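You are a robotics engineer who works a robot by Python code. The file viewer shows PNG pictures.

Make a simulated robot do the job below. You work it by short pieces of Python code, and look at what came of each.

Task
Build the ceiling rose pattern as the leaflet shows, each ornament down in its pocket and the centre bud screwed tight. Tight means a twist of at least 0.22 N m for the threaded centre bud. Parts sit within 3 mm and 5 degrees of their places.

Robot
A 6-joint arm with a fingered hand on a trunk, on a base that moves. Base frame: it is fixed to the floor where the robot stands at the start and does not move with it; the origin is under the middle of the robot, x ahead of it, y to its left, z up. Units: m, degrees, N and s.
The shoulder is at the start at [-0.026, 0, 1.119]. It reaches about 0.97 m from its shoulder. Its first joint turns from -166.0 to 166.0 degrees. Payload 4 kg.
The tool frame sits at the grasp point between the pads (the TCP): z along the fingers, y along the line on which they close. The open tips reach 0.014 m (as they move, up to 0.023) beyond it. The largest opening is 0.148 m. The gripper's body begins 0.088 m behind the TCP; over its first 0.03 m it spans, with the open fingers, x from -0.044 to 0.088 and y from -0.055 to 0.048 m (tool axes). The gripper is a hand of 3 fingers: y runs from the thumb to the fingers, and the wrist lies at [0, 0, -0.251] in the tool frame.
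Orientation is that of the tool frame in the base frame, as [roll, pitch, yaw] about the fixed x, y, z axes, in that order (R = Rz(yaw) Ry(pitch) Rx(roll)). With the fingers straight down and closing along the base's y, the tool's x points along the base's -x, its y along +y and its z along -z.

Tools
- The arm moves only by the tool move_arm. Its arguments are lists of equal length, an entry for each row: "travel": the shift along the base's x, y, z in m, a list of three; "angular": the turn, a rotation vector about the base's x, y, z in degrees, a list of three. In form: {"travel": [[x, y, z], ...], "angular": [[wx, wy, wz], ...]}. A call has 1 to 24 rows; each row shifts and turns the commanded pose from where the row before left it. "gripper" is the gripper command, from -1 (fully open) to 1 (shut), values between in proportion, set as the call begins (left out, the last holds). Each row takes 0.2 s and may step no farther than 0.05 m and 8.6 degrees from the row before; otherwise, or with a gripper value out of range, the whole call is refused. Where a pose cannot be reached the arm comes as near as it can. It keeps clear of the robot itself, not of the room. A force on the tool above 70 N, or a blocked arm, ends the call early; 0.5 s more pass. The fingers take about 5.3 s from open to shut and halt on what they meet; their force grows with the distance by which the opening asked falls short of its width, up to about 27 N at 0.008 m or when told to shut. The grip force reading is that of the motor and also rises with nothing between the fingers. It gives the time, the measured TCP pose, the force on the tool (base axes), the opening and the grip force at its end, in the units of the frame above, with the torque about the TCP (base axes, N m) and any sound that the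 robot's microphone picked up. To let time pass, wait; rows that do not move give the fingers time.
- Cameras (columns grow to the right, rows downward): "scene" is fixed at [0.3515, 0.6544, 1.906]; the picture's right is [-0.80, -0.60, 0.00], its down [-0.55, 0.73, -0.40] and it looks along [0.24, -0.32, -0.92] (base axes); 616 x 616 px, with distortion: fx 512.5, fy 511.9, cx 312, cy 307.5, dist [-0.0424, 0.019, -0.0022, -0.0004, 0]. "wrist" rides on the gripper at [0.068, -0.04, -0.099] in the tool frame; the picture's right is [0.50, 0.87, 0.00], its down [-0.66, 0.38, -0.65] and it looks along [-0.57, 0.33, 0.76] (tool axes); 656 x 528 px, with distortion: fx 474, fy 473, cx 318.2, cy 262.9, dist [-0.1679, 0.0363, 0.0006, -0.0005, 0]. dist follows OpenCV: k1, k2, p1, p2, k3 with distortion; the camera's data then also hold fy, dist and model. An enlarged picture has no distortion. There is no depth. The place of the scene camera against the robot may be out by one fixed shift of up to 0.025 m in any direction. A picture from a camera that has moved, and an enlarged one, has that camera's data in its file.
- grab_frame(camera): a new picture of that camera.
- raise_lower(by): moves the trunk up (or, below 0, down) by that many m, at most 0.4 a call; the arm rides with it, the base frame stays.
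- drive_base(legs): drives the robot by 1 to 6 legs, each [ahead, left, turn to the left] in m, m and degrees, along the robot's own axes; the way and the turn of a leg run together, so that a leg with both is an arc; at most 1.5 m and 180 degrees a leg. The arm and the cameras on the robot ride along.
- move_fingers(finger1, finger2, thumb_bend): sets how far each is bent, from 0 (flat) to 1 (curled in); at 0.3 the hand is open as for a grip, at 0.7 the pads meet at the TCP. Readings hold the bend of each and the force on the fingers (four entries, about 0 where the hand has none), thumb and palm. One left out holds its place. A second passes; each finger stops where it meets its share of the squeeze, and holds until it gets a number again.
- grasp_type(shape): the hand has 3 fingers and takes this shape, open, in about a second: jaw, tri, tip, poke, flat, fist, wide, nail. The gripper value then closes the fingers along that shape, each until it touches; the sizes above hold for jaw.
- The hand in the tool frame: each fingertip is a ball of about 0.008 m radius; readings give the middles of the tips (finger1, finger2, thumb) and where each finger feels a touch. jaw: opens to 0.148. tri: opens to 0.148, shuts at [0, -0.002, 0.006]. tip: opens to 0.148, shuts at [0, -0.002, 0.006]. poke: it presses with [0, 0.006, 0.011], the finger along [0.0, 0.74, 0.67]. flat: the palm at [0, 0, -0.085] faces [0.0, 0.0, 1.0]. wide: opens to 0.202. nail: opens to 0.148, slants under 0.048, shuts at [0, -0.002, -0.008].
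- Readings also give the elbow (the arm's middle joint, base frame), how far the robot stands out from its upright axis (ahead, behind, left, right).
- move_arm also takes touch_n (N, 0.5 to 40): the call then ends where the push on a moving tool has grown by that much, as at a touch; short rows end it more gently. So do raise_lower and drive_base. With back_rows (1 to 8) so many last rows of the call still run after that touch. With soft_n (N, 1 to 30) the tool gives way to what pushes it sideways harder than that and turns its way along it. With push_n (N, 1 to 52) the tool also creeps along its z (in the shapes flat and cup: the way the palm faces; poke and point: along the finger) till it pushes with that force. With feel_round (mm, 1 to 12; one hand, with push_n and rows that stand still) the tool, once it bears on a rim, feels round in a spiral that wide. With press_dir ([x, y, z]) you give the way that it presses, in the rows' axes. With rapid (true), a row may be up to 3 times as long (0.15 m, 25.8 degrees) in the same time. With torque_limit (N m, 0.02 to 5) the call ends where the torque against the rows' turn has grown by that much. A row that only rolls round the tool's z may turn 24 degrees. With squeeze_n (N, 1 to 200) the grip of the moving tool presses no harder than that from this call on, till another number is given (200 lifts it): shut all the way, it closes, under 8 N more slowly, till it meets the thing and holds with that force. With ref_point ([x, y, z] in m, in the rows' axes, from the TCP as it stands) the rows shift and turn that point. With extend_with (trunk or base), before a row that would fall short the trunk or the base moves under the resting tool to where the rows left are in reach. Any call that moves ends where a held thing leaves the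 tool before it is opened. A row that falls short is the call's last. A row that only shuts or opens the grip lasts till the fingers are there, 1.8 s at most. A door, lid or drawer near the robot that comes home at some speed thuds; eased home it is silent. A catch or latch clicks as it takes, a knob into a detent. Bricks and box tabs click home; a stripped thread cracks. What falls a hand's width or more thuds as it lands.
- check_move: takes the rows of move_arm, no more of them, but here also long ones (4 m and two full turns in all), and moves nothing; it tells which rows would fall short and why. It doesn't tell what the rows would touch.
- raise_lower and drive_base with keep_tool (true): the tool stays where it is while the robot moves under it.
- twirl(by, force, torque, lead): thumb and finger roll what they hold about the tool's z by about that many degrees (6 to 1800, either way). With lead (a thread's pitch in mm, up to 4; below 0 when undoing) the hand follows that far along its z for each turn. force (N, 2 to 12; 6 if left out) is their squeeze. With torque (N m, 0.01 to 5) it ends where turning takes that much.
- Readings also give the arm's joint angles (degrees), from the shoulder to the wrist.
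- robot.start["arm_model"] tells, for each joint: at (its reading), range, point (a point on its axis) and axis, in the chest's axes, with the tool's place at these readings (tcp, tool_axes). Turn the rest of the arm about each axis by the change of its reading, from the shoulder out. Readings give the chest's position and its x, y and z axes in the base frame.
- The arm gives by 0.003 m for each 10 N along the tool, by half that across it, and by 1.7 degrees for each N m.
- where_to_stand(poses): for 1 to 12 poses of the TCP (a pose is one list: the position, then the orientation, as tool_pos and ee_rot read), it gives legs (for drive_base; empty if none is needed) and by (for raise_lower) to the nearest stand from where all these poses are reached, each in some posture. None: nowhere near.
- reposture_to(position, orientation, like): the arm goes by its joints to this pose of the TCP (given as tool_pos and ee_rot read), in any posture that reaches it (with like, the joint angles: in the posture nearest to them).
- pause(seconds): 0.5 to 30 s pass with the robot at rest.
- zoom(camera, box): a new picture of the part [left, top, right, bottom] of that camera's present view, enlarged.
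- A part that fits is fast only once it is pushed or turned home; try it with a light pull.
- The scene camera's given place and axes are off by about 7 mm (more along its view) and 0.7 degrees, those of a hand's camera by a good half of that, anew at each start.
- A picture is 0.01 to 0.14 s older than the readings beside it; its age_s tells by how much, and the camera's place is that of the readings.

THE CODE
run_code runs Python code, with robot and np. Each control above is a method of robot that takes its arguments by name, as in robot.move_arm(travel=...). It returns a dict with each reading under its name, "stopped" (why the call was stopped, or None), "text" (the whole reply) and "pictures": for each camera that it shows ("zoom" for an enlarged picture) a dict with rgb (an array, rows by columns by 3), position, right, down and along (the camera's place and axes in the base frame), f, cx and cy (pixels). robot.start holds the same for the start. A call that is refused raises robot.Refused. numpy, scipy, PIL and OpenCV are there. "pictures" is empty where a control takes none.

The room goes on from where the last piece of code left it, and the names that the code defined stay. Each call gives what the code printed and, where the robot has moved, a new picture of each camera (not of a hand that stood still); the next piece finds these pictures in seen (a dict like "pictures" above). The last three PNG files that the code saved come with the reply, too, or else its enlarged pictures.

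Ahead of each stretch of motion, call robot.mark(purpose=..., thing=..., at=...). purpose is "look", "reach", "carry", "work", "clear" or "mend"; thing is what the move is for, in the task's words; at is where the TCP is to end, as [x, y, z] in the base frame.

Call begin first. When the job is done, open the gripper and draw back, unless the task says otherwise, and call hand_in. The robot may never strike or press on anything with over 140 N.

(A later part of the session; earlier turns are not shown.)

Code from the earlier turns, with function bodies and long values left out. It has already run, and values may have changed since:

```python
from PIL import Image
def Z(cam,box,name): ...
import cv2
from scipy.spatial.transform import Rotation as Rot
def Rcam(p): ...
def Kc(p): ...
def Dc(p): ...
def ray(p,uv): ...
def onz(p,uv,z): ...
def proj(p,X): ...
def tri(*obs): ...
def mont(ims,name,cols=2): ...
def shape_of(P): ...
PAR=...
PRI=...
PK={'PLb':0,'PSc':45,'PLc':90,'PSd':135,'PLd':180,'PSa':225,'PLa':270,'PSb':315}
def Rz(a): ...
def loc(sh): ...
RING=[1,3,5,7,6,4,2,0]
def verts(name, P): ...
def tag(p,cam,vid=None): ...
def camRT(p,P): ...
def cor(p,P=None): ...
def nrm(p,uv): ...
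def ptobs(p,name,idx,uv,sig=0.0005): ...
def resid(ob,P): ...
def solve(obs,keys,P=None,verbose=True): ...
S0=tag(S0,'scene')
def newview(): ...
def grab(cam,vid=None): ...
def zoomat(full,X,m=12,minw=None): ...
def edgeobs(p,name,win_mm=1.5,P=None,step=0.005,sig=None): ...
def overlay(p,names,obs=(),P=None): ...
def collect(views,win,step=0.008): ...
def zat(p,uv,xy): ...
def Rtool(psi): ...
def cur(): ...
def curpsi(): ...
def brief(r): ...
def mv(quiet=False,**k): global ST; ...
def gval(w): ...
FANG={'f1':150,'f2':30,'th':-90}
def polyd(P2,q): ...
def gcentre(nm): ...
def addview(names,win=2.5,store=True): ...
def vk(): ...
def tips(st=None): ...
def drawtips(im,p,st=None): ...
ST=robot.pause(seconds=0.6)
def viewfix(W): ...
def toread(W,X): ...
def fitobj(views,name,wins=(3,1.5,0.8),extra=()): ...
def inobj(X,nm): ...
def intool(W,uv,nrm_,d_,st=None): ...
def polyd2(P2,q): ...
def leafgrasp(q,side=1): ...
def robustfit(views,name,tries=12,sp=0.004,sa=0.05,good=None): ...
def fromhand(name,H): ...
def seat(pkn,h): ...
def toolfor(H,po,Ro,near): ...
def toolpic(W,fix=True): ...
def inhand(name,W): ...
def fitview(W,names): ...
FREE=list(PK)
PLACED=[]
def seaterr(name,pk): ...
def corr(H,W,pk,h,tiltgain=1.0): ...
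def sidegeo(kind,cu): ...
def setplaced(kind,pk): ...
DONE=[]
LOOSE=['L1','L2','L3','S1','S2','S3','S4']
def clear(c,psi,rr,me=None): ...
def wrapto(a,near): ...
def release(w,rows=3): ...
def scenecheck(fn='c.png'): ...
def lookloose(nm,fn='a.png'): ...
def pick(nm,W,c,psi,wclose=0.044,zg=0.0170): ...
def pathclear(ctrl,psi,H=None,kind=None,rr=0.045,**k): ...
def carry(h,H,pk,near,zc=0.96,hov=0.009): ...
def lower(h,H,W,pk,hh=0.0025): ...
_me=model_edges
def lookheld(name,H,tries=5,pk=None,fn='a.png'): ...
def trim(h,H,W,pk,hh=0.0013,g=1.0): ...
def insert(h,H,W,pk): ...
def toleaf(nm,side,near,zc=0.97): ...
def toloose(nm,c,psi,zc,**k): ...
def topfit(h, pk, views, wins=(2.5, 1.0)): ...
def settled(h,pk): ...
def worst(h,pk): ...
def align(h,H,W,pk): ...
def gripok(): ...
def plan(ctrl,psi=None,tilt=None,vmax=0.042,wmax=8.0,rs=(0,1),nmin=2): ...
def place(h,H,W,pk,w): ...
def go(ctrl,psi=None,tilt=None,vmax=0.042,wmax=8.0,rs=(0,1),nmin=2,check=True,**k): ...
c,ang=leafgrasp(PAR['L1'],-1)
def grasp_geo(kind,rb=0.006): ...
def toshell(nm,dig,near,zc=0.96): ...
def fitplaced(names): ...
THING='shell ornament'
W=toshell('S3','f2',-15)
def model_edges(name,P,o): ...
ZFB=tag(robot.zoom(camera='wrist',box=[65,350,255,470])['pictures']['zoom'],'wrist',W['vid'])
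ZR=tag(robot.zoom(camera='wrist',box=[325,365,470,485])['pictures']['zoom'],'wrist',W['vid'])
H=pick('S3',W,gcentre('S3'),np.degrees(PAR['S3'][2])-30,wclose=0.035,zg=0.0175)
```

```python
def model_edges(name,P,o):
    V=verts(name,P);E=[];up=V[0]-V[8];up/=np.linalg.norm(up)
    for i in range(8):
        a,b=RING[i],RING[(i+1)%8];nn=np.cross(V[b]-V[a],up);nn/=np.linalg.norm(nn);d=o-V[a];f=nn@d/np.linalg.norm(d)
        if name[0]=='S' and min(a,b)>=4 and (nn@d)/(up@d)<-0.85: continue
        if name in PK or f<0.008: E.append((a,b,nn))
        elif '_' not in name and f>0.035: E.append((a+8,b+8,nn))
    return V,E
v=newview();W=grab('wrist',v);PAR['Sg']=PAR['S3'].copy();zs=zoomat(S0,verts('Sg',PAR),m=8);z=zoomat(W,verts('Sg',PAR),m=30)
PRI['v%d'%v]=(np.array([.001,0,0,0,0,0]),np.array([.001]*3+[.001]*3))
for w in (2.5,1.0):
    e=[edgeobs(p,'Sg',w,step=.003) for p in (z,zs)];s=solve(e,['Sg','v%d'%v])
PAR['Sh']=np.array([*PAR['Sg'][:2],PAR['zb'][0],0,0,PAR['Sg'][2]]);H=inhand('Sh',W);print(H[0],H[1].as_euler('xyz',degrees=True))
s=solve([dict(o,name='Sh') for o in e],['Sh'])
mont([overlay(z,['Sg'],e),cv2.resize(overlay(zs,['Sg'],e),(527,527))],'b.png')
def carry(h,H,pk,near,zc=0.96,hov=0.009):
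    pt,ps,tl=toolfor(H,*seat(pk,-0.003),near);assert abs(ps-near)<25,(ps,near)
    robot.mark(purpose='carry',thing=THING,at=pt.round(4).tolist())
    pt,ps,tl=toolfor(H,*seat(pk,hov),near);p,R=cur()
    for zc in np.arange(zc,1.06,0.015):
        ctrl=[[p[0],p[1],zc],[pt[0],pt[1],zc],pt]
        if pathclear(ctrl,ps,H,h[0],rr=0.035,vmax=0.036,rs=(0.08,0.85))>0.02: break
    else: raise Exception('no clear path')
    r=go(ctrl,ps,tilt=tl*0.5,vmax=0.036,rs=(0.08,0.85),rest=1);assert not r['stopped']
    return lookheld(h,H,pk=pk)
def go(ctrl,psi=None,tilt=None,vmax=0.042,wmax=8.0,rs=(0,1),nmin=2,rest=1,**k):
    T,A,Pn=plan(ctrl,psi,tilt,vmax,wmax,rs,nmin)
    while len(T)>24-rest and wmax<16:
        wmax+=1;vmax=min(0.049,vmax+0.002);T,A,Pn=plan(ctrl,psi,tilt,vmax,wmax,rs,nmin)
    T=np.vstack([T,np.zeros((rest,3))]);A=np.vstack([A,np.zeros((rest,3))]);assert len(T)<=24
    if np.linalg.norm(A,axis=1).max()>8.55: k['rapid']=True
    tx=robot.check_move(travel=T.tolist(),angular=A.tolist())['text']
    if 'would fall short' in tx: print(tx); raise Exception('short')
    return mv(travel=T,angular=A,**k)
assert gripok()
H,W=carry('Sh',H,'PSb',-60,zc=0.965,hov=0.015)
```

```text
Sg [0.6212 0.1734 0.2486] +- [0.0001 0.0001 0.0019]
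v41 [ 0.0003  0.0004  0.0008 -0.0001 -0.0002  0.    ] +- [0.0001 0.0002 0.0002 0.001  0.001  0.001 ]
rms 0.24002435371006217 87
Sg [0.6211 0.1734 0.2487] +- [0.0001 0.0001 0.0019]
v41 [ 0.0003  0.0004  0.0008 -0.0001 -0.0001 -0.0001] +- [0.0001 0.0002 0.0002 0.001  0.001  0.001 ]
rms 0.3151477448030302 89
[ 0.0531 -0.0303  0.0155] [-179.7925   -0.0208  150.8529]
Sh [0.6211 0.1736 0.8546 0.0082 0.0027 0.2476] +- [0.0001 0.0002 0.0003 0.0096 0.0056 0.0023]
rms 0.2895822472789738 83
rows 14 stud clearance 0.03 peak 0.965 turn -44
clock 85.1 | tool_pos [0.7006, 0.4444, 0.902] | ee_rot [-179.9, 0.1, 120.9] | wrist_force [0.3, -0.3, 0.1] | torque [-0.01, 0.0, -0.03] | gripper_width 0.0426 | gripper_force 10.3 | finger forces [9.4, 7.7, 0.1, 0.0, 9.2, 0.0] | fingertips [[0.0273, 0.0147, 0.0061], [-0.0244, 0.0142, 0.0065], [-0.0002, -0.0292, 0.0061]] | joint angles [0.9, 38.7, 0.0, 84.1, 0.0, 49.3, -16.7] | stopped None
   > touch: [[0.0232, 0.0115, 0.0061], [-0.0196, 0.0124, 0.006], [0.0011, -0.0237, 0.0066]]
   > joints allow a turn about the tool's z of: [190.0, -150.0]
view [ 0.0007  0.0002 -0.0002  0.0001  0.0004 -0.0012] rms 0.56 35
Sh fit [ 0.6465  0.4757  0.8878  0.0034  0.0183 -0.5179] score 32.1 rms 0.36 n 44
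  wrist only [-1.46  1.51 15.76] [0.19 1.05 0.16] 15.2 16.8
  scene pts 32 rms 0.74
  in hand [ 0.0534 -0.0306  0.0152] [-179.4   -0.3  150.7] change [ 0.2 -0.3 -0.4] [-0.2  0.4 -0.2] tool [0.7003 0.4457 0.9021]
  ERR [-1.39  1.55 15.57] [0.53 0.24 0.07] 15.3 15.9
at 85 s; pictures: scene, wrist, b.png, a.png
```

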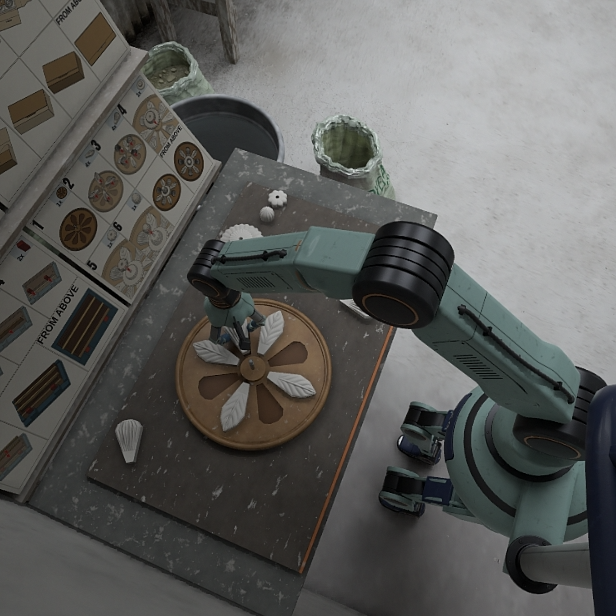

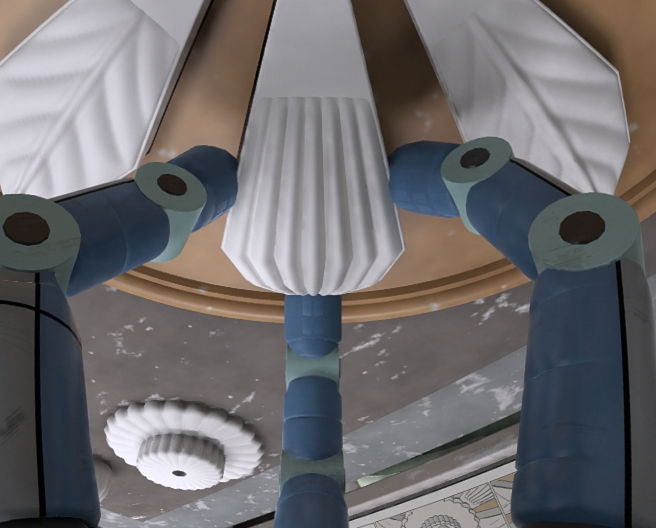

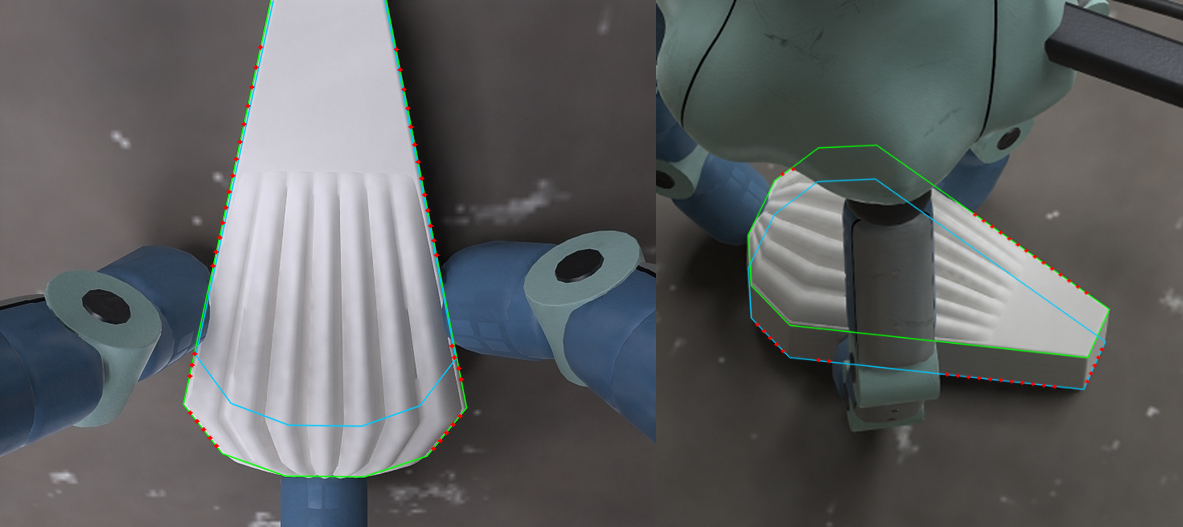

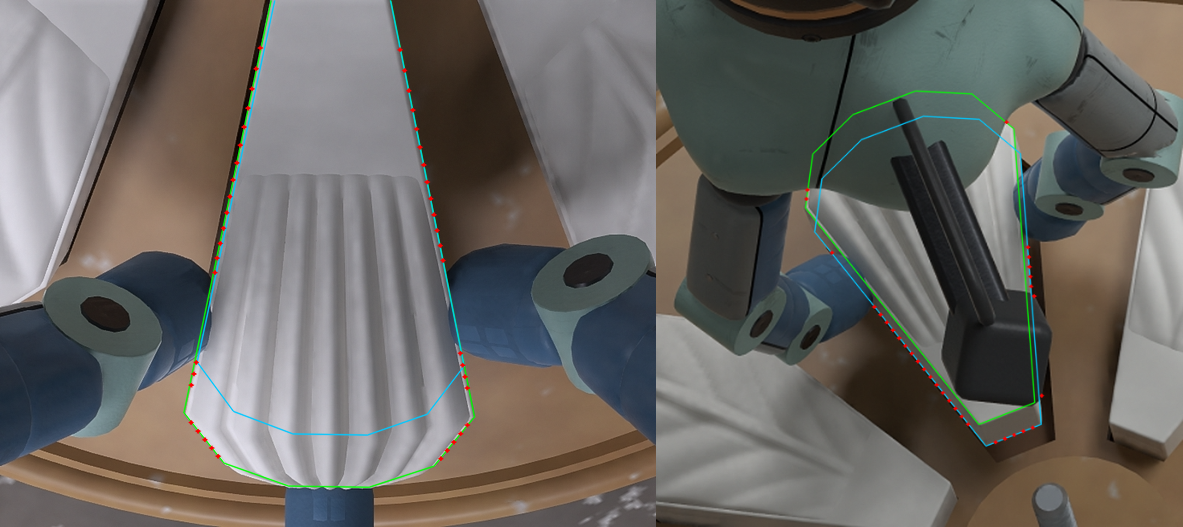

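```python
def fitview(W,names):
    v=W['vid'];PRI['v%d'%v]=(np.array([.001,0,0,0,0,0]),np.array([.0008]*3+[.001]*3))
    for w in (2.5,1.0):
        ep=collect([(W,names)],w,step=0.003);s=solve(ep,['v%d'%v],verbose=False)
    print('view',PAR['v%d'%v],'rms',np.sqrt(np.mean(s.fun**2)).round(2),len(s.fun));return ep
def lookheld(name,H,tries=4,pk=None,fn='a.png'):
    v=newview();W=grab('wrist',v)
    ep=fitview(W,FREE+PLACED)
    p,R=toolpic(W);q0=np.r_[p+R.apply(H[0]),(R*H[1]).as_euler('xyz')];PAR[name]=q0.copy();z=zoomat(W,verts(name,PAR),m=25)
    e=robustfit([z],name,tries=tries,sp=0.002)
    print('  wrist only',*seaterr(name,pk));zs=zoomat(S0,verts(name,PAR),m=10)
    PRI[name]=(q0,np.array([.005,.005,.003,.015,.015,.05]))
    for w in (1.5,0.7):
        es=edgeobs(zs,name,w,step=0.003)
        if es and len(es['xy'])>5: solve(e+ep+[es],[name,'v%d'%v],verbose=False)
    PRI.pop(name)
    if es: print('  scene pts',len(es['xy']),'med',np.median(np.abs(resid(es,PAR))).round(2))
    H2=inhand(name,W)
    print('  in hand',H2[0],H2[1].as_euler('xyz',degrees=True).round(1),'change',((H2[0]-H[0])*1000).round(1),np.degrees((H2[1]*H[1].inv()).as_rotvec()).round(1),'tool',toolpic(W)[0],ST['wrist_force'])
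    mont([overlay(W,[name]+[o['name'] for o in ep],ep)[:527],cv2.resize(overlay(zs,[name],[es]),(527,527))],fn)
    print('  ERR',*seaterr(name,pk))
    return H2,W
H,W=align('Sh',H,W,'PSb')
```

```text
corr [ 0.0004 -0.002  -0.0131] [-0.3486  0.0355 -0.0675]
view [ 0.0009 -0.0001  0.0001  0.      0.0001 -0.0004] rms 0.43 30
Sh fit [ 0.6468  0.4744  0.8749  0.0029  0.0166 -0.5203] score 34.2 rms 0.31 n 44
  wrist only [-0.59  0.3   2.93] [0.16 0.95 0.03] 2.5 3.9
  scene pts 29 med 0.25
  in hand [ 0.0532 -0.0308  0.0138] [179.8  -1.4 150.6] change [-0.2 -0.2 -1.4] [ 1.3  0.6 -0.1] tool [0.7004 0.4441 0.8895] [0.4, 0.5, -1.8]
  ERR [-0.49  0.    3.3 ] [-0.39  1.37  0.15] 2.6 4.7
worst 0.57
at 86 s; pictures: scene, wrist, a.png
```

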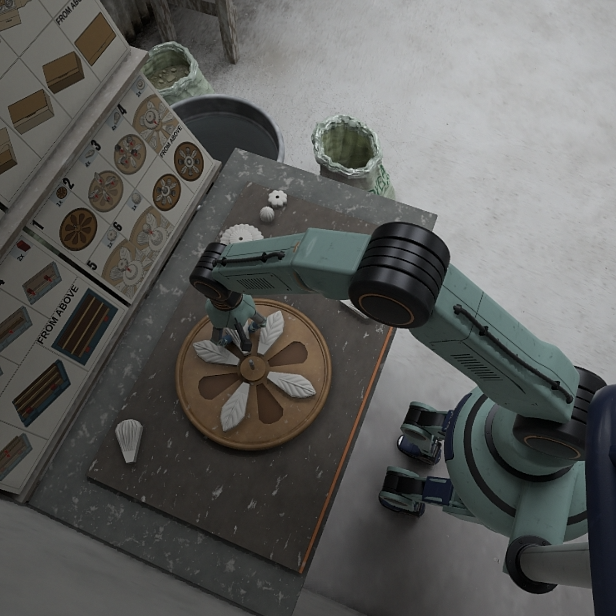

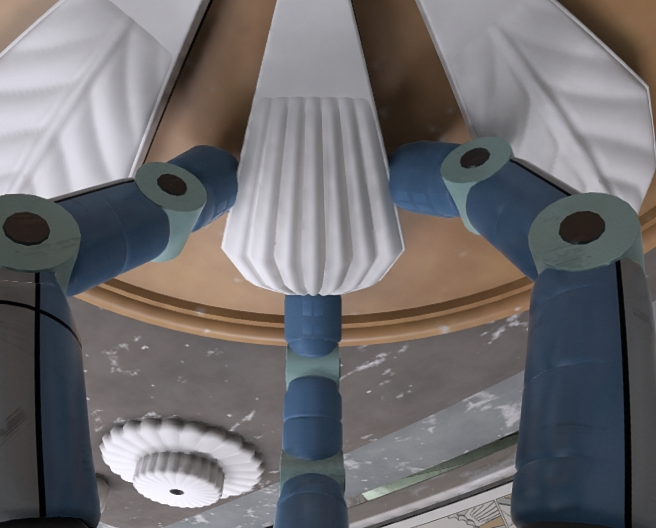

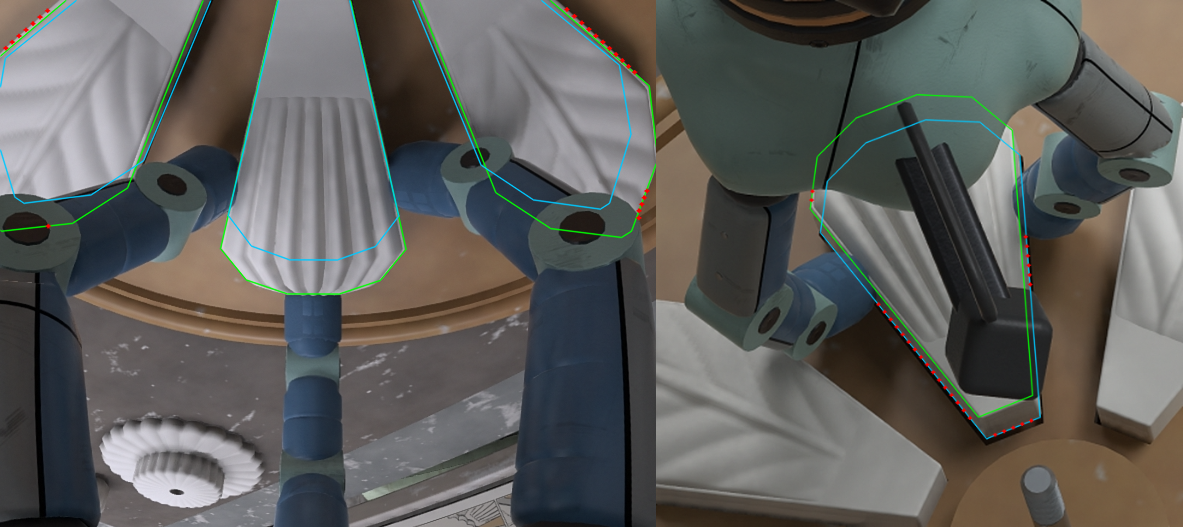

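```python
def flatH(H,z):
    return np.array([H[0][0],H[0][1],z]),Rot.from_euler('xyz',[180,0,H[1].as_euler('xyz',degrees=True)[2]],degrees=True)
HZ=[0.0155]
def lookheld(name,H,tries=4,pk=None,fn='a.png'):
    v=newview();W=grab('wrist',v)
    ep=fitview(W,FREE+PLACED);Hf=flatH(H,HZ[0])
    p,R=toolpic(W);q0=np.r_[p+R.apply(Hf[0]),(R*Hf[1]).as_euler('xyz')];PAR[name]=q0.copy();z=zoomat(W,verts(name,PAR),m=25)
    e=robustfit([z],name,tries=tries,sp=0.002)
    print('  wrist only',*seaterr(name,pk));zs=zoomat(S0,verts(name,PAR),m=10)
    PRI[name]=(q0,np.array([.005,.005,.0004,.005,.004,.05]))
    for w in (1.5,0.7):
        es=edgeobs(zs,name,w,step=0.003)
        solve(e+ep+([es] if es and len(es['xy'])>5 else []),[name,'v%d'%v],verbose=False)
    PRI.pop(name)
    if es: print('  scene pts',len(es['xy']),'med',np.median(np.abs(resid(es,PAR))).round(2))
    H2=inhand(name,W)
    print('  in hand',H2[0],H2[1].as_euler('xyz',degrees=True).round(1),'change',((H2[0]-H[0])*1000).round(1),np.degrees((H2[1]*H[1].inv()).as_rotvec()).round(1),'tool',toolpic(W)[0],ST['wrist_force'])
    mont([overlay(W,[name]+[o['name'] for o in ep],ep)[:527],cv2.resize(overlay(zs,[name],[es]),(527,527))],fn)
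    print('  ERR',*seaterr(name,pk))
    return H2,W
H,W=lookheld('Sh',H,pk='PSb');assert worst('Sh','PSb')<0.75
def insert(h,H,W,pk):
    d,w=corr(H,W,pk,0.0,0.0);p,R=toolpic(W);dz=max(d[2]-0.0042,PAR['zp'][0]+0.0130-p[2]);n=int(np.ceil(-dz/0.0014))
    T=np.tile([0,0,dz/n],(n,1));T[0,:2]=d[:2]*0.7;A=np.zeros((n,3));A[0]=w*0.7
    r=mv(travel=T,angular=A,touch_n=3)
    v=newview();W=grab('wrist',v);fitview(W,[k for k in FREE if k!=pk]+PLACED);p,R=toolpic(W);PAR[h]=np.r_[p+R.apply(H[0]),(R*H[1]).as_euler('xyz')]
    z=zoomat(W,verts(h,PAR),m=25);e=edgeobs(z,h,2.0,step=0.003);top=e['idx'][:,0]<8
    rs=np.percentile(np.abs(resid(e,PAR)[top]),80)*0.3;zs=zoomat(S0,verts(h,PAR),m=10)
    se=seaterr(h,pk);print('  inserted',*se,'slip in hand mm',rs.round(2));mont([overlay(z,[h])[:527],cv2.resize(zs['rgb'],(527,527))],'b.png')
    return se[0][2]<-2.0 and rs<0.6
insert('Sh',H,W,'PSb')
```

```text
view [ 0.0009 -0.0001  0.0001  0.      0.0001 -0.0004] rms 0.42 30
Sh fit [ 0.6468  0.4744  0.8749  0.0025  0.0165 -0.5202] score 34.1 rms 0.32 n 44
  wrist only [-0.59  0.3   2.92] [0.15 0.95 0.03] 2.5 3.9
  scene pts 30 med 0.21
  in hand [ 0.0528 -0.0305  0.0155] [179.9  -0.1 150.6] change [-0.4  0.2  1.7] [-0.7 -1.1  0. ] tool [0.7004 0.4441 0.8896] [0.4, 0.5, -1.8]
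  ERR [-0.04 -0.01  2.96] [-0.3   0.    0.13] 2.8 3.1
clock 87.4 | tool_pos [0.699, 0.4416, 0.8837] | ee_rot [-179.9, 0.1, 120.9] | wrist_force [-0.5, 0.3, -0.8] | torque [0.02, -0.01, 0.02] | gripper_width 0.0427 | gripper_force 10.0 | finger forces [9.4, 8.1, 0.1, 0.0, 9.0, 0.1] | fingertips [[0.0273, 0.0147, 0.0061], [-0.0244, 0.0142, 0.0065], [-0.0002, -0.0292, 0.0061]] | joint angles [1.1, 40.1, 0.0, 84.5, 0.1, 47.5, -17.0] | stopped stopped in row 4: the force on the tool changed by as much as was asked; the commanded pose now lies on the row's line, as far along as the tool got
   > touch: [[0.0228, 0.0119, 0.0054], [-0.0188, 0.0119, 0.0054], [0.0008, -0.0233, 0.0058]]
   > joints allow a turn about the tool's z of: [190.0, -150.0]
   > stopped in row 4: the force on the tool changed by as much as was asked; the commanded pose now lies on the row's line, as far along as the tool got
view [ 0.0008 -0.0015 -0.0001  0.0003  0.     -0.0003] rms 0.43 27
  inserted [ 0.21 -0.55 -1.81] [-0.22  0.06  0.13] -1.9 -1.7 slip in hand mm 0.38
at 87 s; pictures: scene, wrist, a.png, b.png
```

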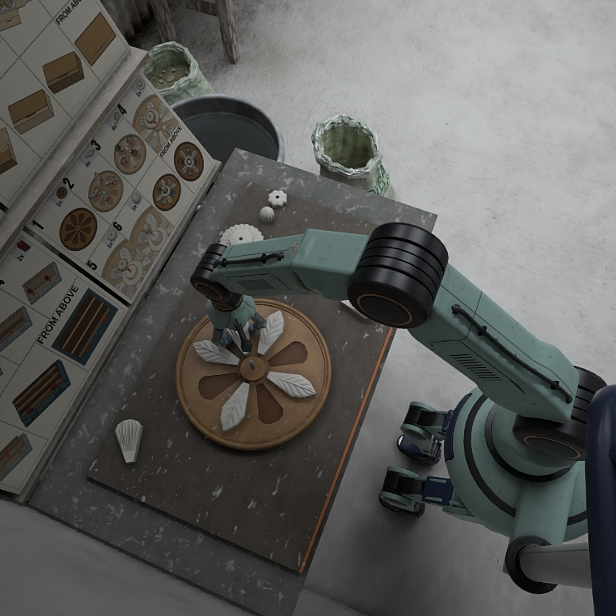

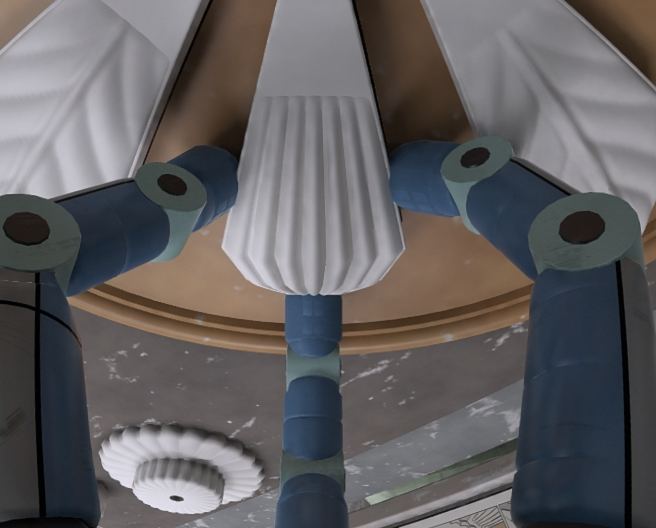

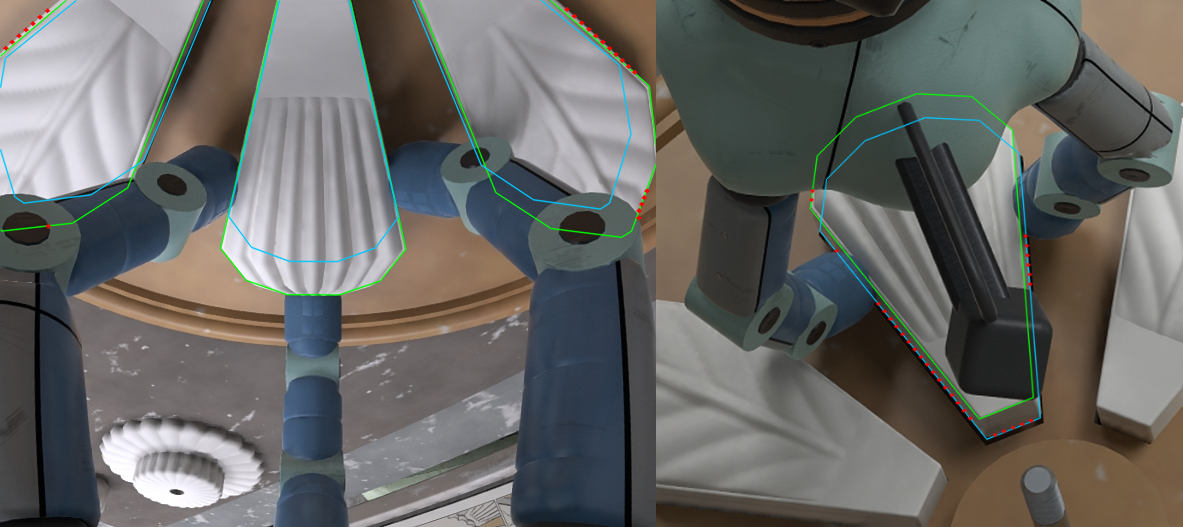

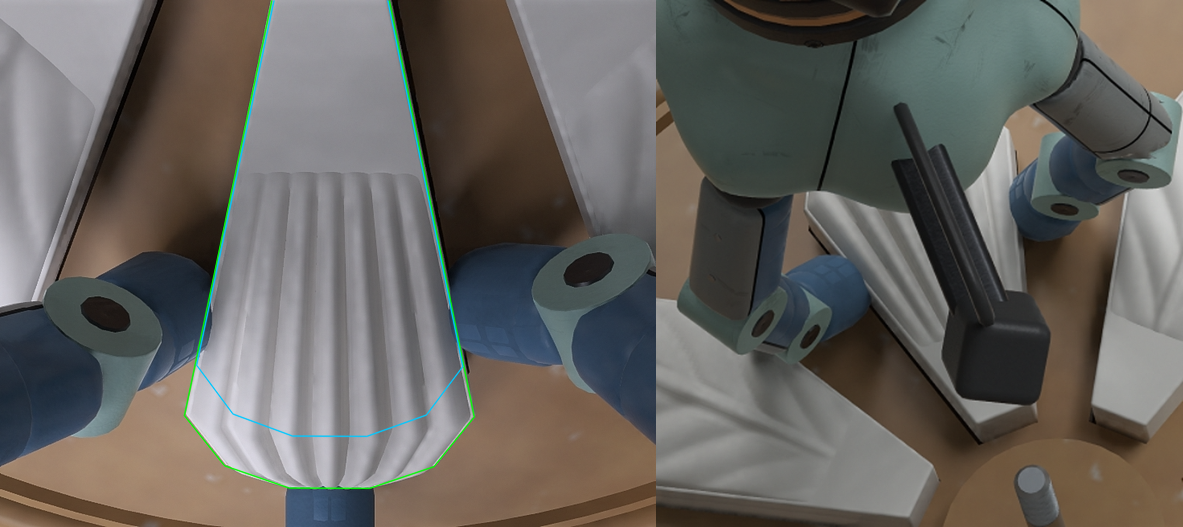

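```python
def toshell(nm,dig,near,zc=0.96):
    c=gcentre(nm);psi=wrapto(np.degrees(PAR[nm][2])-FANG[dig],near);print(c,psi,clear(c,psi,0.038,nm));assert abs(psi-near)<15
    return toloose(nm,c,psi,zc)
def lookloose(nm,fn='a.png'):
    v=newview();W=grab('wrist',v);z=zoomat(W,verts(nm,PAR),m=25);h=nm[0]+'g';PAR[h]=PAR[nm].copy()
    e=robustfit([z],h,tries=4,sp=0.002);print('moved by',((PAR[h]-PAR[nm])*[1000,1000,57.3]).round(1))
    Image.fromarray(overlay(z,[h],e)).save(fn)
    return W
release(0.053,rows=2);assert settled('Sh','PSb');setplaced('S','PSb')
W=toshell('S1','th',-75,zc=0.975);fitplaced(['S_PSb'])
```

```text
clock 88.8 | tool_pos [0.7, 0.4417, 0.8868] | ee_rot [-179.9, 0.1, 120.9] | wrist_force [-0.8, 0.0, -0.2] | torque [0.02, -0.01, 0.0] | gripper_width 0.0512 | gripper_force 0.1 | finger forces [0.1, 0.0, 0.1, 0.0, 0.0, 0.0] | fingertips [[0.0299, 0.0176, 0.0061], [-0.0302, 0.0168, 0.006], [-0.0003, -0.0341, 0.0055]] | joint angles [1.2, 40.0, 0.0, 84.4, 0.0, 47.7, -17.0] | stopped None
   > joints allow a turn about the tool's z of: [190.0, -150.0]
view [ 0.0005 -0.0001 -0.0001  0.     -0.0001 -0.    ] rms 0.19 23
  settled [-0.45 -0.68 -4.48] [-0.18  0.58  0.05] -4.8 -3.9 rms 0.21 62
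[0.512  0.1541] -74.41713105300056 [(8, 'S2'), (74, 'S2'), (61, 'S2')]
rows 14 stud clearance 0.063 peak 0.975 turn -15
clock 91.8 | tool_pos [0.5127, 0.1532, 0.8961] | ee_rot [-179.6, 0.5, 105.6] | wrist_force [0.5, 0.6, 0.2] | torque [0.01, -0.02, -0.01] | gripper_width 0.0512 | gripper_force 0.0 | finger forces [0.1, 0.0, 0.0, 0.0, 0.0, 0.0] | fingertips [[0.0299, 0.0176, 0.0061], [-0.0302, 0.0168, 0.006], [-0.0003, -0.0341, 0.0055]] | joint angles [36.6, 21.5, 0.0, 123.5, 8.4, 28.8, -44.3] | stopped None
   > joints allow a turn about the tool's z of: [210.0, -120.0]
Sg fit [ 0.568   0.1703 -2.8583] score 18.0 rms 0.99 n 61
moved by [-1.6  0.1  0.7]
  settled [-0.61 -0.55 -3.42] [ 0.19  0.15 -0.11] -3.5 -3.2 rms 0.15 29
S_PSb flat fit [-0.04 -0.59 -4.7 ] [ 0.    0.   -0.15] 0.18
at 92 s; pictures: scene, wrist, b.png, a.png, c.png
```

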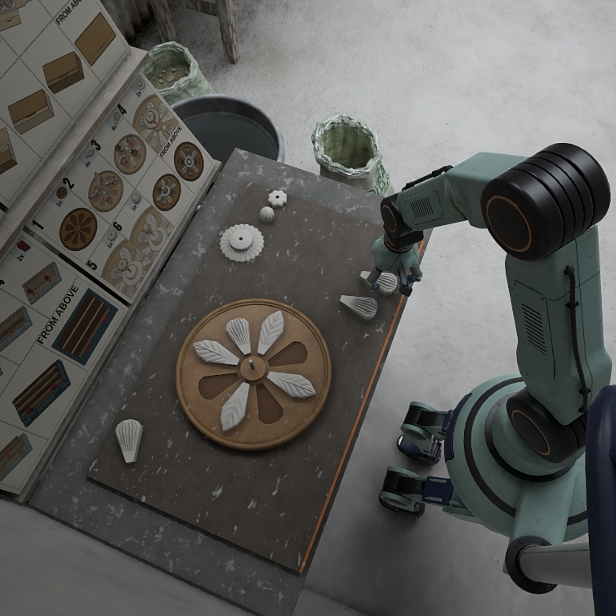

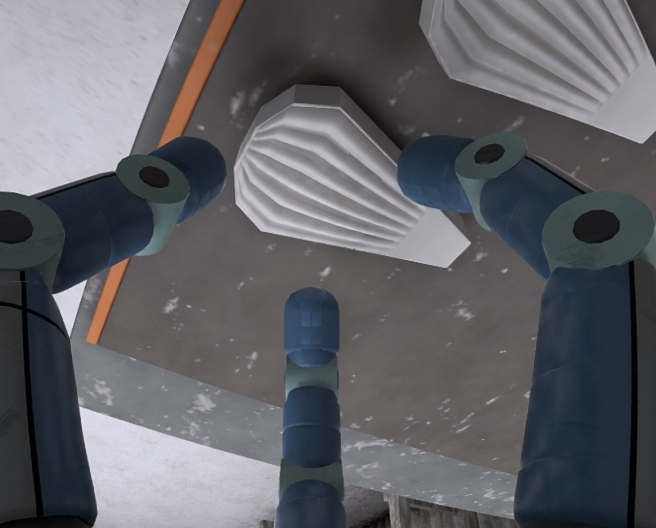

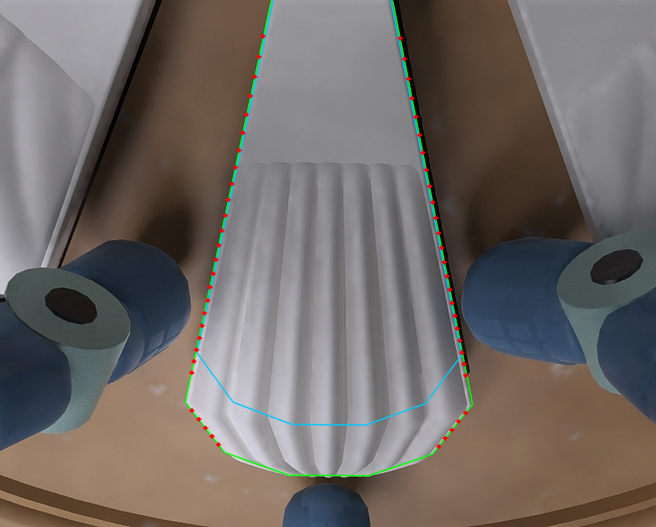

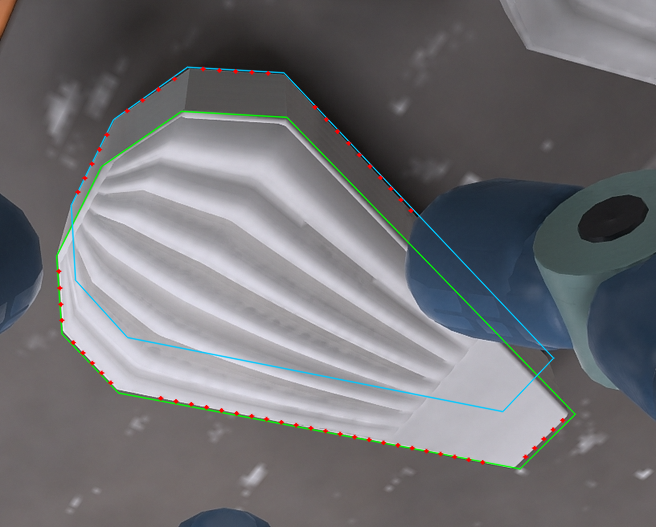

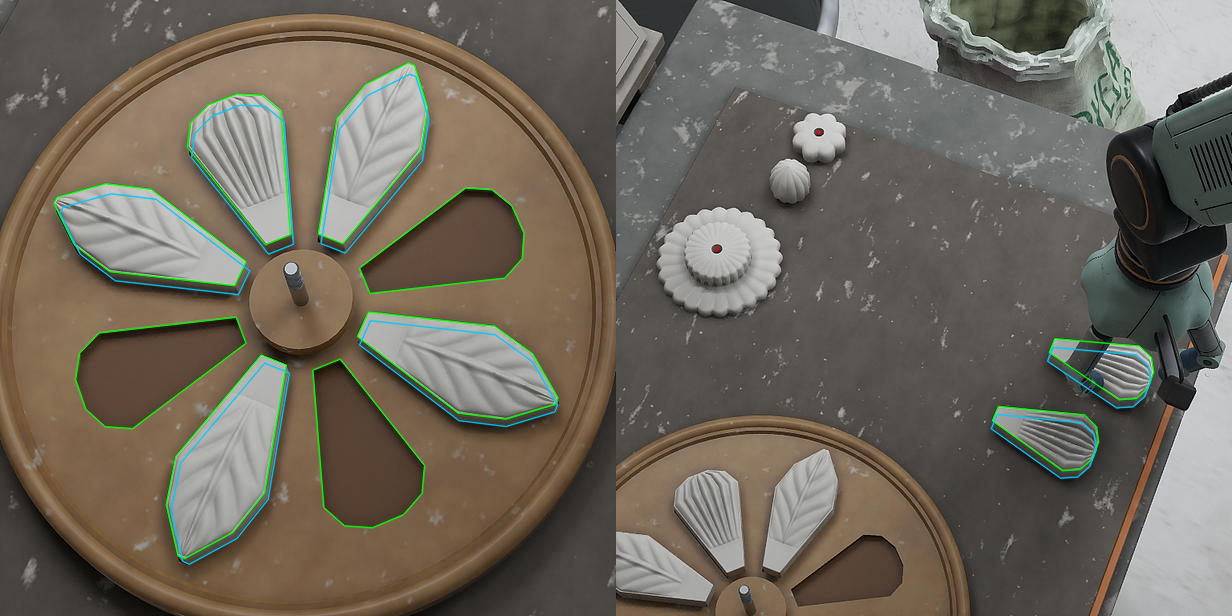

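```python
PLACED.append('S_PSb')
def pickshell(nm,W,dig,wopen=0.057,zg=0.0178):
    lm=[k for k in LOOSE]+PLACED+FREE;fitview(W,lm);c=gcentre(nm);psi=np.degrees(PAR[nm][2])-FANG[dig];tg=np.array([*c,PAR['zb'][0]+zg])
    p,R=toolpic(W);d=tg-p;w=np.degrees((Rtool(psi)*R.inv()).as_rotvec());print('descend',d,w);assert np.abs(w).max()<12 and np.linalg.norm(d[:2])<0.01
    r=mv(travel=[d*[.6,.6,.2],d*[.4,.4,.35],d*[0,0,.3],d*[0,0,.15]],angular=[w*.6,w*.4,w*0,w*0],gripper=gval(wopen),quiet=True);assert not r['stopped']
    W=grab('wrist',newview());fitview(W,lm);p,R=toolpic(W);d=tg-p;print(r['tool_pos'],r['finger forces'],'rest',d);assert np.linalg.norm(d)<0.005 and max(r['finger forces'])<1
    r=mv(travel=[d*0.8,[0,0,0]],angular=[[0,0,0]]*2,gripper=gval(0.035),squeeze_n=10)
    v=newview();W=grab('wrist',v);PAR['Sg']=PAR[nm].copy();zs=zoomat(S0,verts('Sg',PAR),m=8);z=zoomat(W,verts('Sg',PAR),m=30)
    PAR['v%d'%v][0]=0.001;robustfit([z],'Sg',tries=6,sp=0.002)
    PRI['v%d'%v]=(np.array([.001,0,0,0,0,0]),np.array([.001]*3+[.001]*3))
    for w in (2.5,1.0):
        e=[o for p in (z,zs) for o in [edgeobs(p,'Sg',w,step=.003)] if o];s=solve(e,['Sg','v%d'%v],verbose=False)
    PAR['Sh']=np.array([*PAR['Sg'][:2],PAR['zb'][0],0,0,PAR['Sg'][2]]);H=inhand('Sh',W);print('in hand',H[0],H[1].as_euler('xyz',degrees=True),np.sqrt(np.mean(s.fun**2)))
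    HZ[0]=H[0][2]+H[1].apply([0.05,0,0])[2];LOOSE.remove(nm)
    mont([overlay(z,['Sg'],e),cv2.resize(overlay(zs,['Sg'],e),(527,527))],'b.png');return H
H=pickshell('S1',W,'th',0.056);assert gripok()
H,W=carry('Sh',H,'PSa',-30,zc=0.965,hov=0.015)
H,W=align('Sh',H,W,'PSa')
```

```text
view [ 0.0017  0.001  -0.0011 -0.0001  0.      0.0004] rms 0.31 104
descend [-0.0009 -0.0004 -0.0243] [ 0.6603 -0.2369 -0.0263]
view [ 0.0016  0.0006 -0.0005  0.     -0.0001  0.0011] rms 0.44 98
[0.5108, 0.1543, 0.873] [0.0, 0.0, 0.0, 0.0, 0.0, 0.1] rest [-0.0005 -0.0007 -0.0007]
clock 94.3 | tool_pos [0.5111, 0.1543, 0.8724] | ee_rot [179.7, -0.3, 105.6] | wrist_force [-0.1, -0.3, -1.3] | torque [0.0, -0.02, 0.0] | gripper_width 0.0429 | gripper_force 9.6 | finger forces [8.7, 8.7, 0.0, 0.0, 8.7, 0.1] | fingertips [[0.0252, 0.0142, 0.0054], [-0.0256, 0.0152, 0.0059], [0.0001, -0.0293, 0.0057]] | joint angles [37.1, 24.8, 0.0, 124.0, 12.3, 25.3, -48.4] | stopped None
   > touch: [[0.0211, 0.0134, 0.0068], [-0.022, 0.0127, 0.0061], [0.0005, -0.0229, 0.0062]]
   > joints allow a turn about the tool's z of: [220.0, -120.0]
Sg fit [ 0.5687  0.1699 -2.8577] score 27.7 rms 0.47 n 53
in hand [-0.0002  0.0598  0.0175] [-179.6012    0.2592  -90.7119] 0.2146978587892551
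rows 14 stud clearance 0.03 peak 0.965 turn 44
clock 97.6 | tool_pos [0.5704, 0.4091, 0.9029] | ee_rot [-179.8, -0.3, 149.3] | wrist_force [-0.1, -0.2, -0.9] | torque [-0.02, 0.05, 0.03] | gripper_width 0.0429 | gripper_force 10.1 | finger forces [10.0, 9.5, 0.0, 0.0, 7.9, 0.0] | fingertips [[0.0252, 0.0142, 0.0054], [-0.0257, 0.0156, 0.0054], [-0.0002, -0.0277, 0.0054]] | joint angles [1.4, 23.5, 0.0, 114.8, 0.4, 34.1, -45.9] | stopped None
   > touch: [[0.021, 0.013, 0.0064], [-0.0201, 0.0146, 0.0063], [0.0, -0.0228, 0.0056]]
   > joints allow a turn about the tool's z of: [220.0, -120.0]
view [ 0.0009  0.0008 -0.0001  0.0011  0.0021  0.0002] rms 0.94 149
Sh fit [ 0.6006  0.462   0.8837  0.0093 -0.016  -2.0895] score 43.9 rms 0.20 n 50
  wrist only [-0.68 -0.3  13.66] [ 0.54 -0.92  0.12] 12.7 14.2
  scene pts 33 med 0.35
  in hand [0.0001 0.0599 0.0176] [-179.9    0.3  -90.9] change [0.3 0.1 0. ] [ 0.1  0.3 -0.2] tool [0.5701 0.4102 0.902 ] [-0.1, -0.2, -0.9]
  ERR [-0.4  -0.36 13.73] [-0.27 -0.4   0.2 ] 13.3 14.0
corr [ 0.     -0.0006 -0.0112] [ 0.1305 -0.2592 -0.2029]
view [ 0.001   0.      0.0017  0.0001  0.0022 -0.0002] rms 1.06 132
Sh fit [ 0.6012  0.4611  0.8723  0.0129 -0.0088 -2.092 ] score 47.3 rms 0.18 n 53
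  wrist only [-0.16  0.6   1.83] [ 0.74 -0.5  -0.03] 1.2 2.3
  scene pts 35 med 0.39
  in hand [0.0001 0.0598 0.0176] [-179.8    0.3  -91. ] change [-0. -0.  0.] [-0. -0. -0.] tool [0.5702 0.409  0.8904] [-0.7, 0.7, 0.4]
  ERR [0.54 0.47 2.19] [-0.02 -0.05  0.12] 2.1 2.2
worst 0.77
trim [-0.0001  0.0007 -0.0006] [ 0.    -0.    -0.121]
view [ 0.0016  0.0006  0.0002 -0.0004  0.0021  0.0003] rms 1.06 126
Sh fit [ 0.6012  0.462   0.8723  0.0122 -0.008  -2.0995] score 46.9 rms 0.19 n 53
  wrist only [-0.92 -0.33  1.77] [ 0.7  -0.46 -0.45] 1.2 2.2
  scene pts 35 med 0.62
  in hand [0.0001 0.0597 0.0175] [-179.9    0.3  -90.9] change [-0.  -0.1 -0.1] [0.  0.  0.1] tool [0.5699 0.4101 0.8904] [0.3, 0.0, -0.2]
  ERR [-0.11 -0.38  2.27] [-0.07 -0.03 -0.33] 2.2 2.3
worst 0.56
at 99 s; pictures: scene, wrist, b.png, a.png
```

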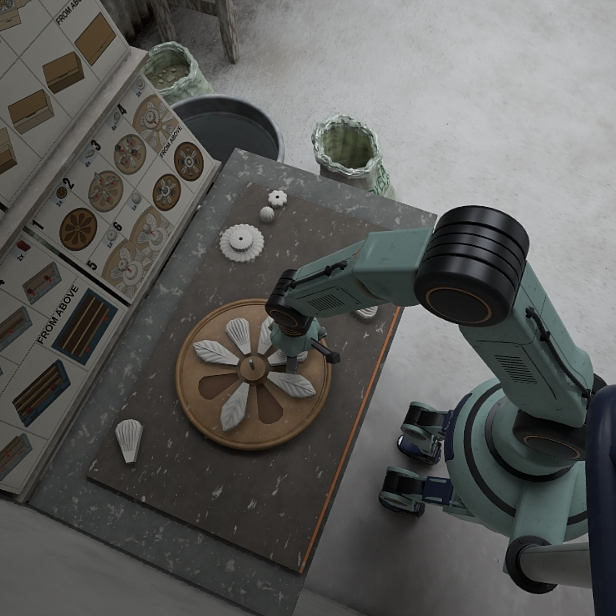

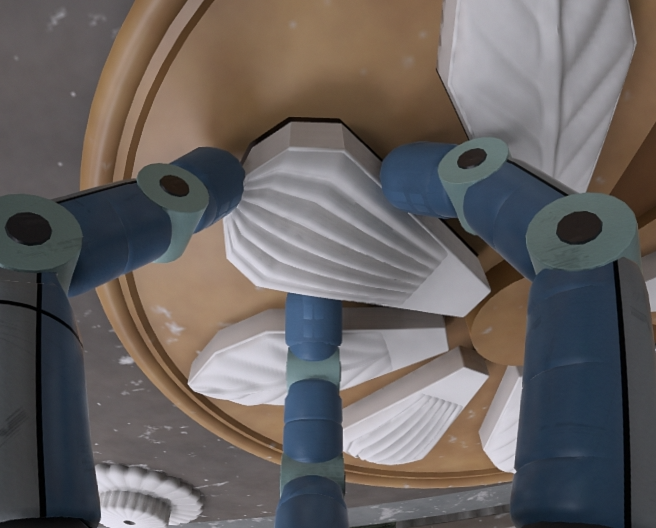

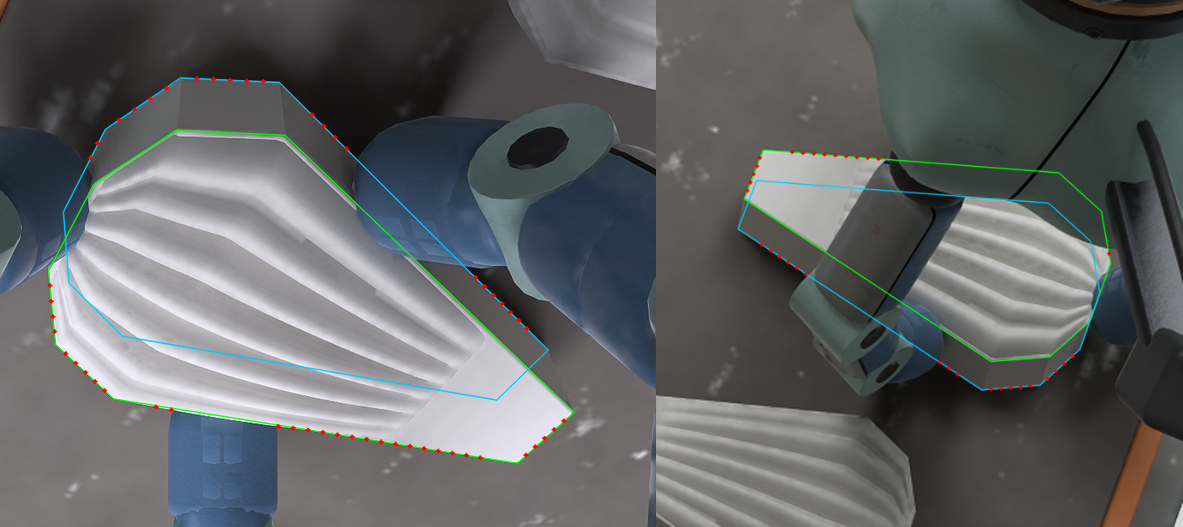

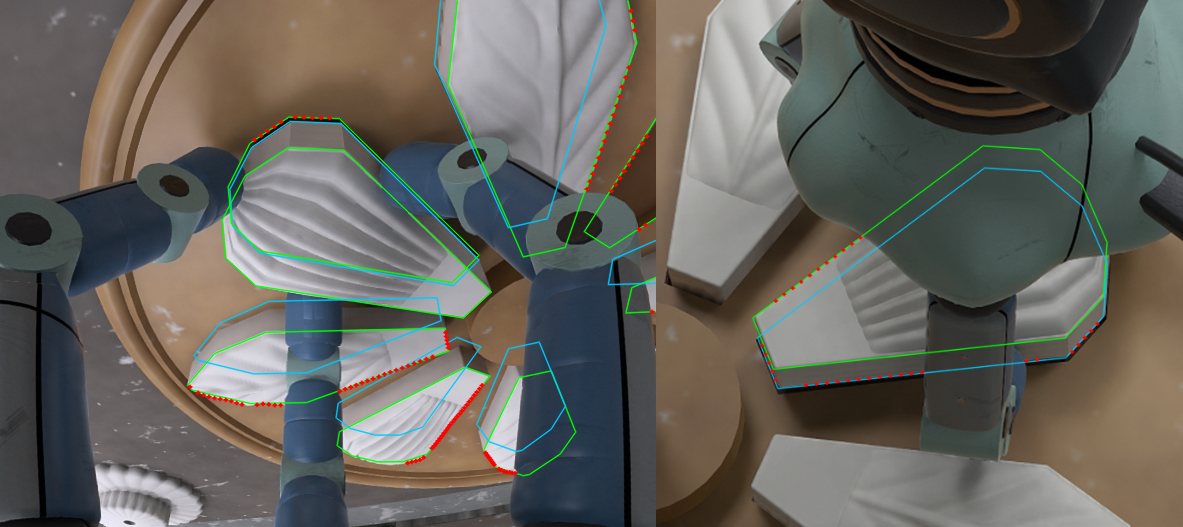

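```python
def model_edges(name,P,o):
    V=verts(name,P);E=[];up=V[0]-V[8];up/=np.linalg.norm(up)
    for i in range(8):
        a,b=RING[i],RING[(i+1)%8];nn=np.cross(V[b]-V[a],up);nn/=np.linalg.norm(nn);d=o-V[a];f=nn@d/np.linalg.norm(d);sl=(nn@d)/(up@d)
        if name[0]=='S' and min(a,b)>=4 and sl<-0.85: continue
        if name not in PK and max(a,b)>1 and sl<-1.15: continue
        if name in PK or f<0.008: E.append((a,b,nn))
        elif '_' not in name and f>0.035: E.append((a+8,b+8,nn))
    return V,E
H,W=lookheld('Sh',H,pk='PSa');print(worst('Sh','PSa'));assert worst('Sh','PSa')<0.8
def place(h,H,W,pk,w):
    insert(h,H,W,pk);assert seaterr(h,pk)[0][2]<-1.4 and ST['wrist_force'][2]<3.5
    release(w,rows=2);assert settled(h,pk);setplaced(h[0],pk)
place('Sh',H,W,'PSa',0.053)
W=toshell('S2','th',-75,zc=0.965);fitplaced(['S_PSa'])
```

```text
view [ 0.0014  0.0007 -0.0005 -0.0009  0.0009 -0.0012] rms 0.44 83
Sh fit [ 0.6009  0.4616  0.8728  0.0137 -0.0095 -2.0995] score 46.7 rms 0.19 n 53
  wrist only [-0.49 -0.37  2.38] [ 0.78 -0.55 -0.45] 1.7 2.9
  scene pts 35 med 0.31
  in hand [0.     0.0599 0.0176] [-179.8    0.2  -91. ] change [-0.   0.1  0.1] [-0.1 -0.  -0.1] tool [0.5698 0.4099 0.8909] [0.3, 0.0, -0.2]
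  ERR [-0.02 -0.21  2.54] [ 0.05 -0.01 -0.24] 2.5 2.6
0.3294073068023901
clock 100.2 | tool_pos [0.5694, 0.4084, 0.8832] | ee_rot [179.8, 0.0, 148.8] | wrist_force [0.5, 1.2, 0.1] | torque [0.02, -0.02, 0.03] | gripper_width 0.0431 | gripper_force 10.1 | finger forces [9.7, 9.6, 0.0, 0.1, 7.6, 0.0] | fingertips [[0.0252, 0.0142, 0.0054], [-0.0266, 0.0149, 0.0064], [-0.0002, -0.0277, 0.0054]] | joint angles [1.6, 25.5, 0.0, 115.5, 0.9, 31.0, -46.1] | stopped None
   > touch: [[0.021, 0.0142, 0.0062], [-0.0213, 0.0141, 0.0065], [0.0008, -0.0239, 0.0057]]
   > joints allow a turn about the tool's z of: [220.0, -120.0]
view [ 0.0007  0.0001 -0.0002 -0.0003  0.0005 -0.001 ] rms 0.54 66
  inserted [ 0.46 -0.05 -4.18] [ 0.13  0.03 -0.35] -4.2 -4.1 slip in hand mm 0.38
clock 101.7 | tool_pos [0.5694, 0.4087, 0.8861] | ee_rot [179.7, -0.1, 149.3] | wrist_force [-1.0, 0.2, 0.4] | torque [0.01, -0.03, 0.02] | gripper_width 0.0513 | gripper_force 0.1 | finger forces [0.0, 0.1, 0.1, 0.0, 0.1, 0.1] | fingertips [[0.0291, 0.0174, 0.0059], [-0.0302, 0.018, 0.0059], [-0.0002, -0.0342, 0.0064]] | joint angles [1.6, 25.3, 0.0, 115.4, 0.8, 31.2, -46.5] | stopped None
   > joints allow a turn about the tool's z of: [220.0, -120.0]
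view [ 0.0003 -0.0007  0.0001  0.0005 -0.     -0.0003] rms 0.47 66
  settled [-0.29  0.53 -5.52] [ 0.09  0.33 -0.32] -5.7 -5.2 rms 0.25 40
[0.5129 0.2316] -74.9680915109652 [(116, 'S_PSa'), (174, 'S_PSa'), (178, 'S_PSa')]
rows 9 stud clearance 0.078 peak 0.965 turn -44
clock 104.0 | tool_pos [0.5152, 0.2322, 0.8974] | ee_rot [-179.9, 0.2, 104.9] | wrist_force [-0.7, 0.7, 0.5] | torque [-0.02, -0.03, 0.0] | gripper_width 0.0528 | gripper_force 0.0 | finger forces [0.0, 0.0, 0.1, 0.0, 0.1, 0.1] | fingertips [[0.0304, 0.0167, 0.0059], [-0.0302, 0.018, 0.0059], [0.0007, -0.0349, 0.0058]] | joint angles [25.9, 18.6, 0.0, 127.3, 7.1, 27.0, -31.8] | stopped None
   > joints allow a turn about the tool's z of: [200.0, -140.0]
Sg fit [ 0.5703  0.2471 -2.8711] score 22.0 rms 0.79 n 62
moved by [-0.3  0.1  0.5]
  settled [ 0.12 -0.8  -3.14] [-0.    0.03 -0.92] -3.2 -3.1 rms 0.13 43
S_PSa flat fit [ 0.31 -0.24 -4.7 ] [-0.    0.   -0.86] 0.28
at 104 s; pictures: scene, wrist, b.png, a.png, c.png
```

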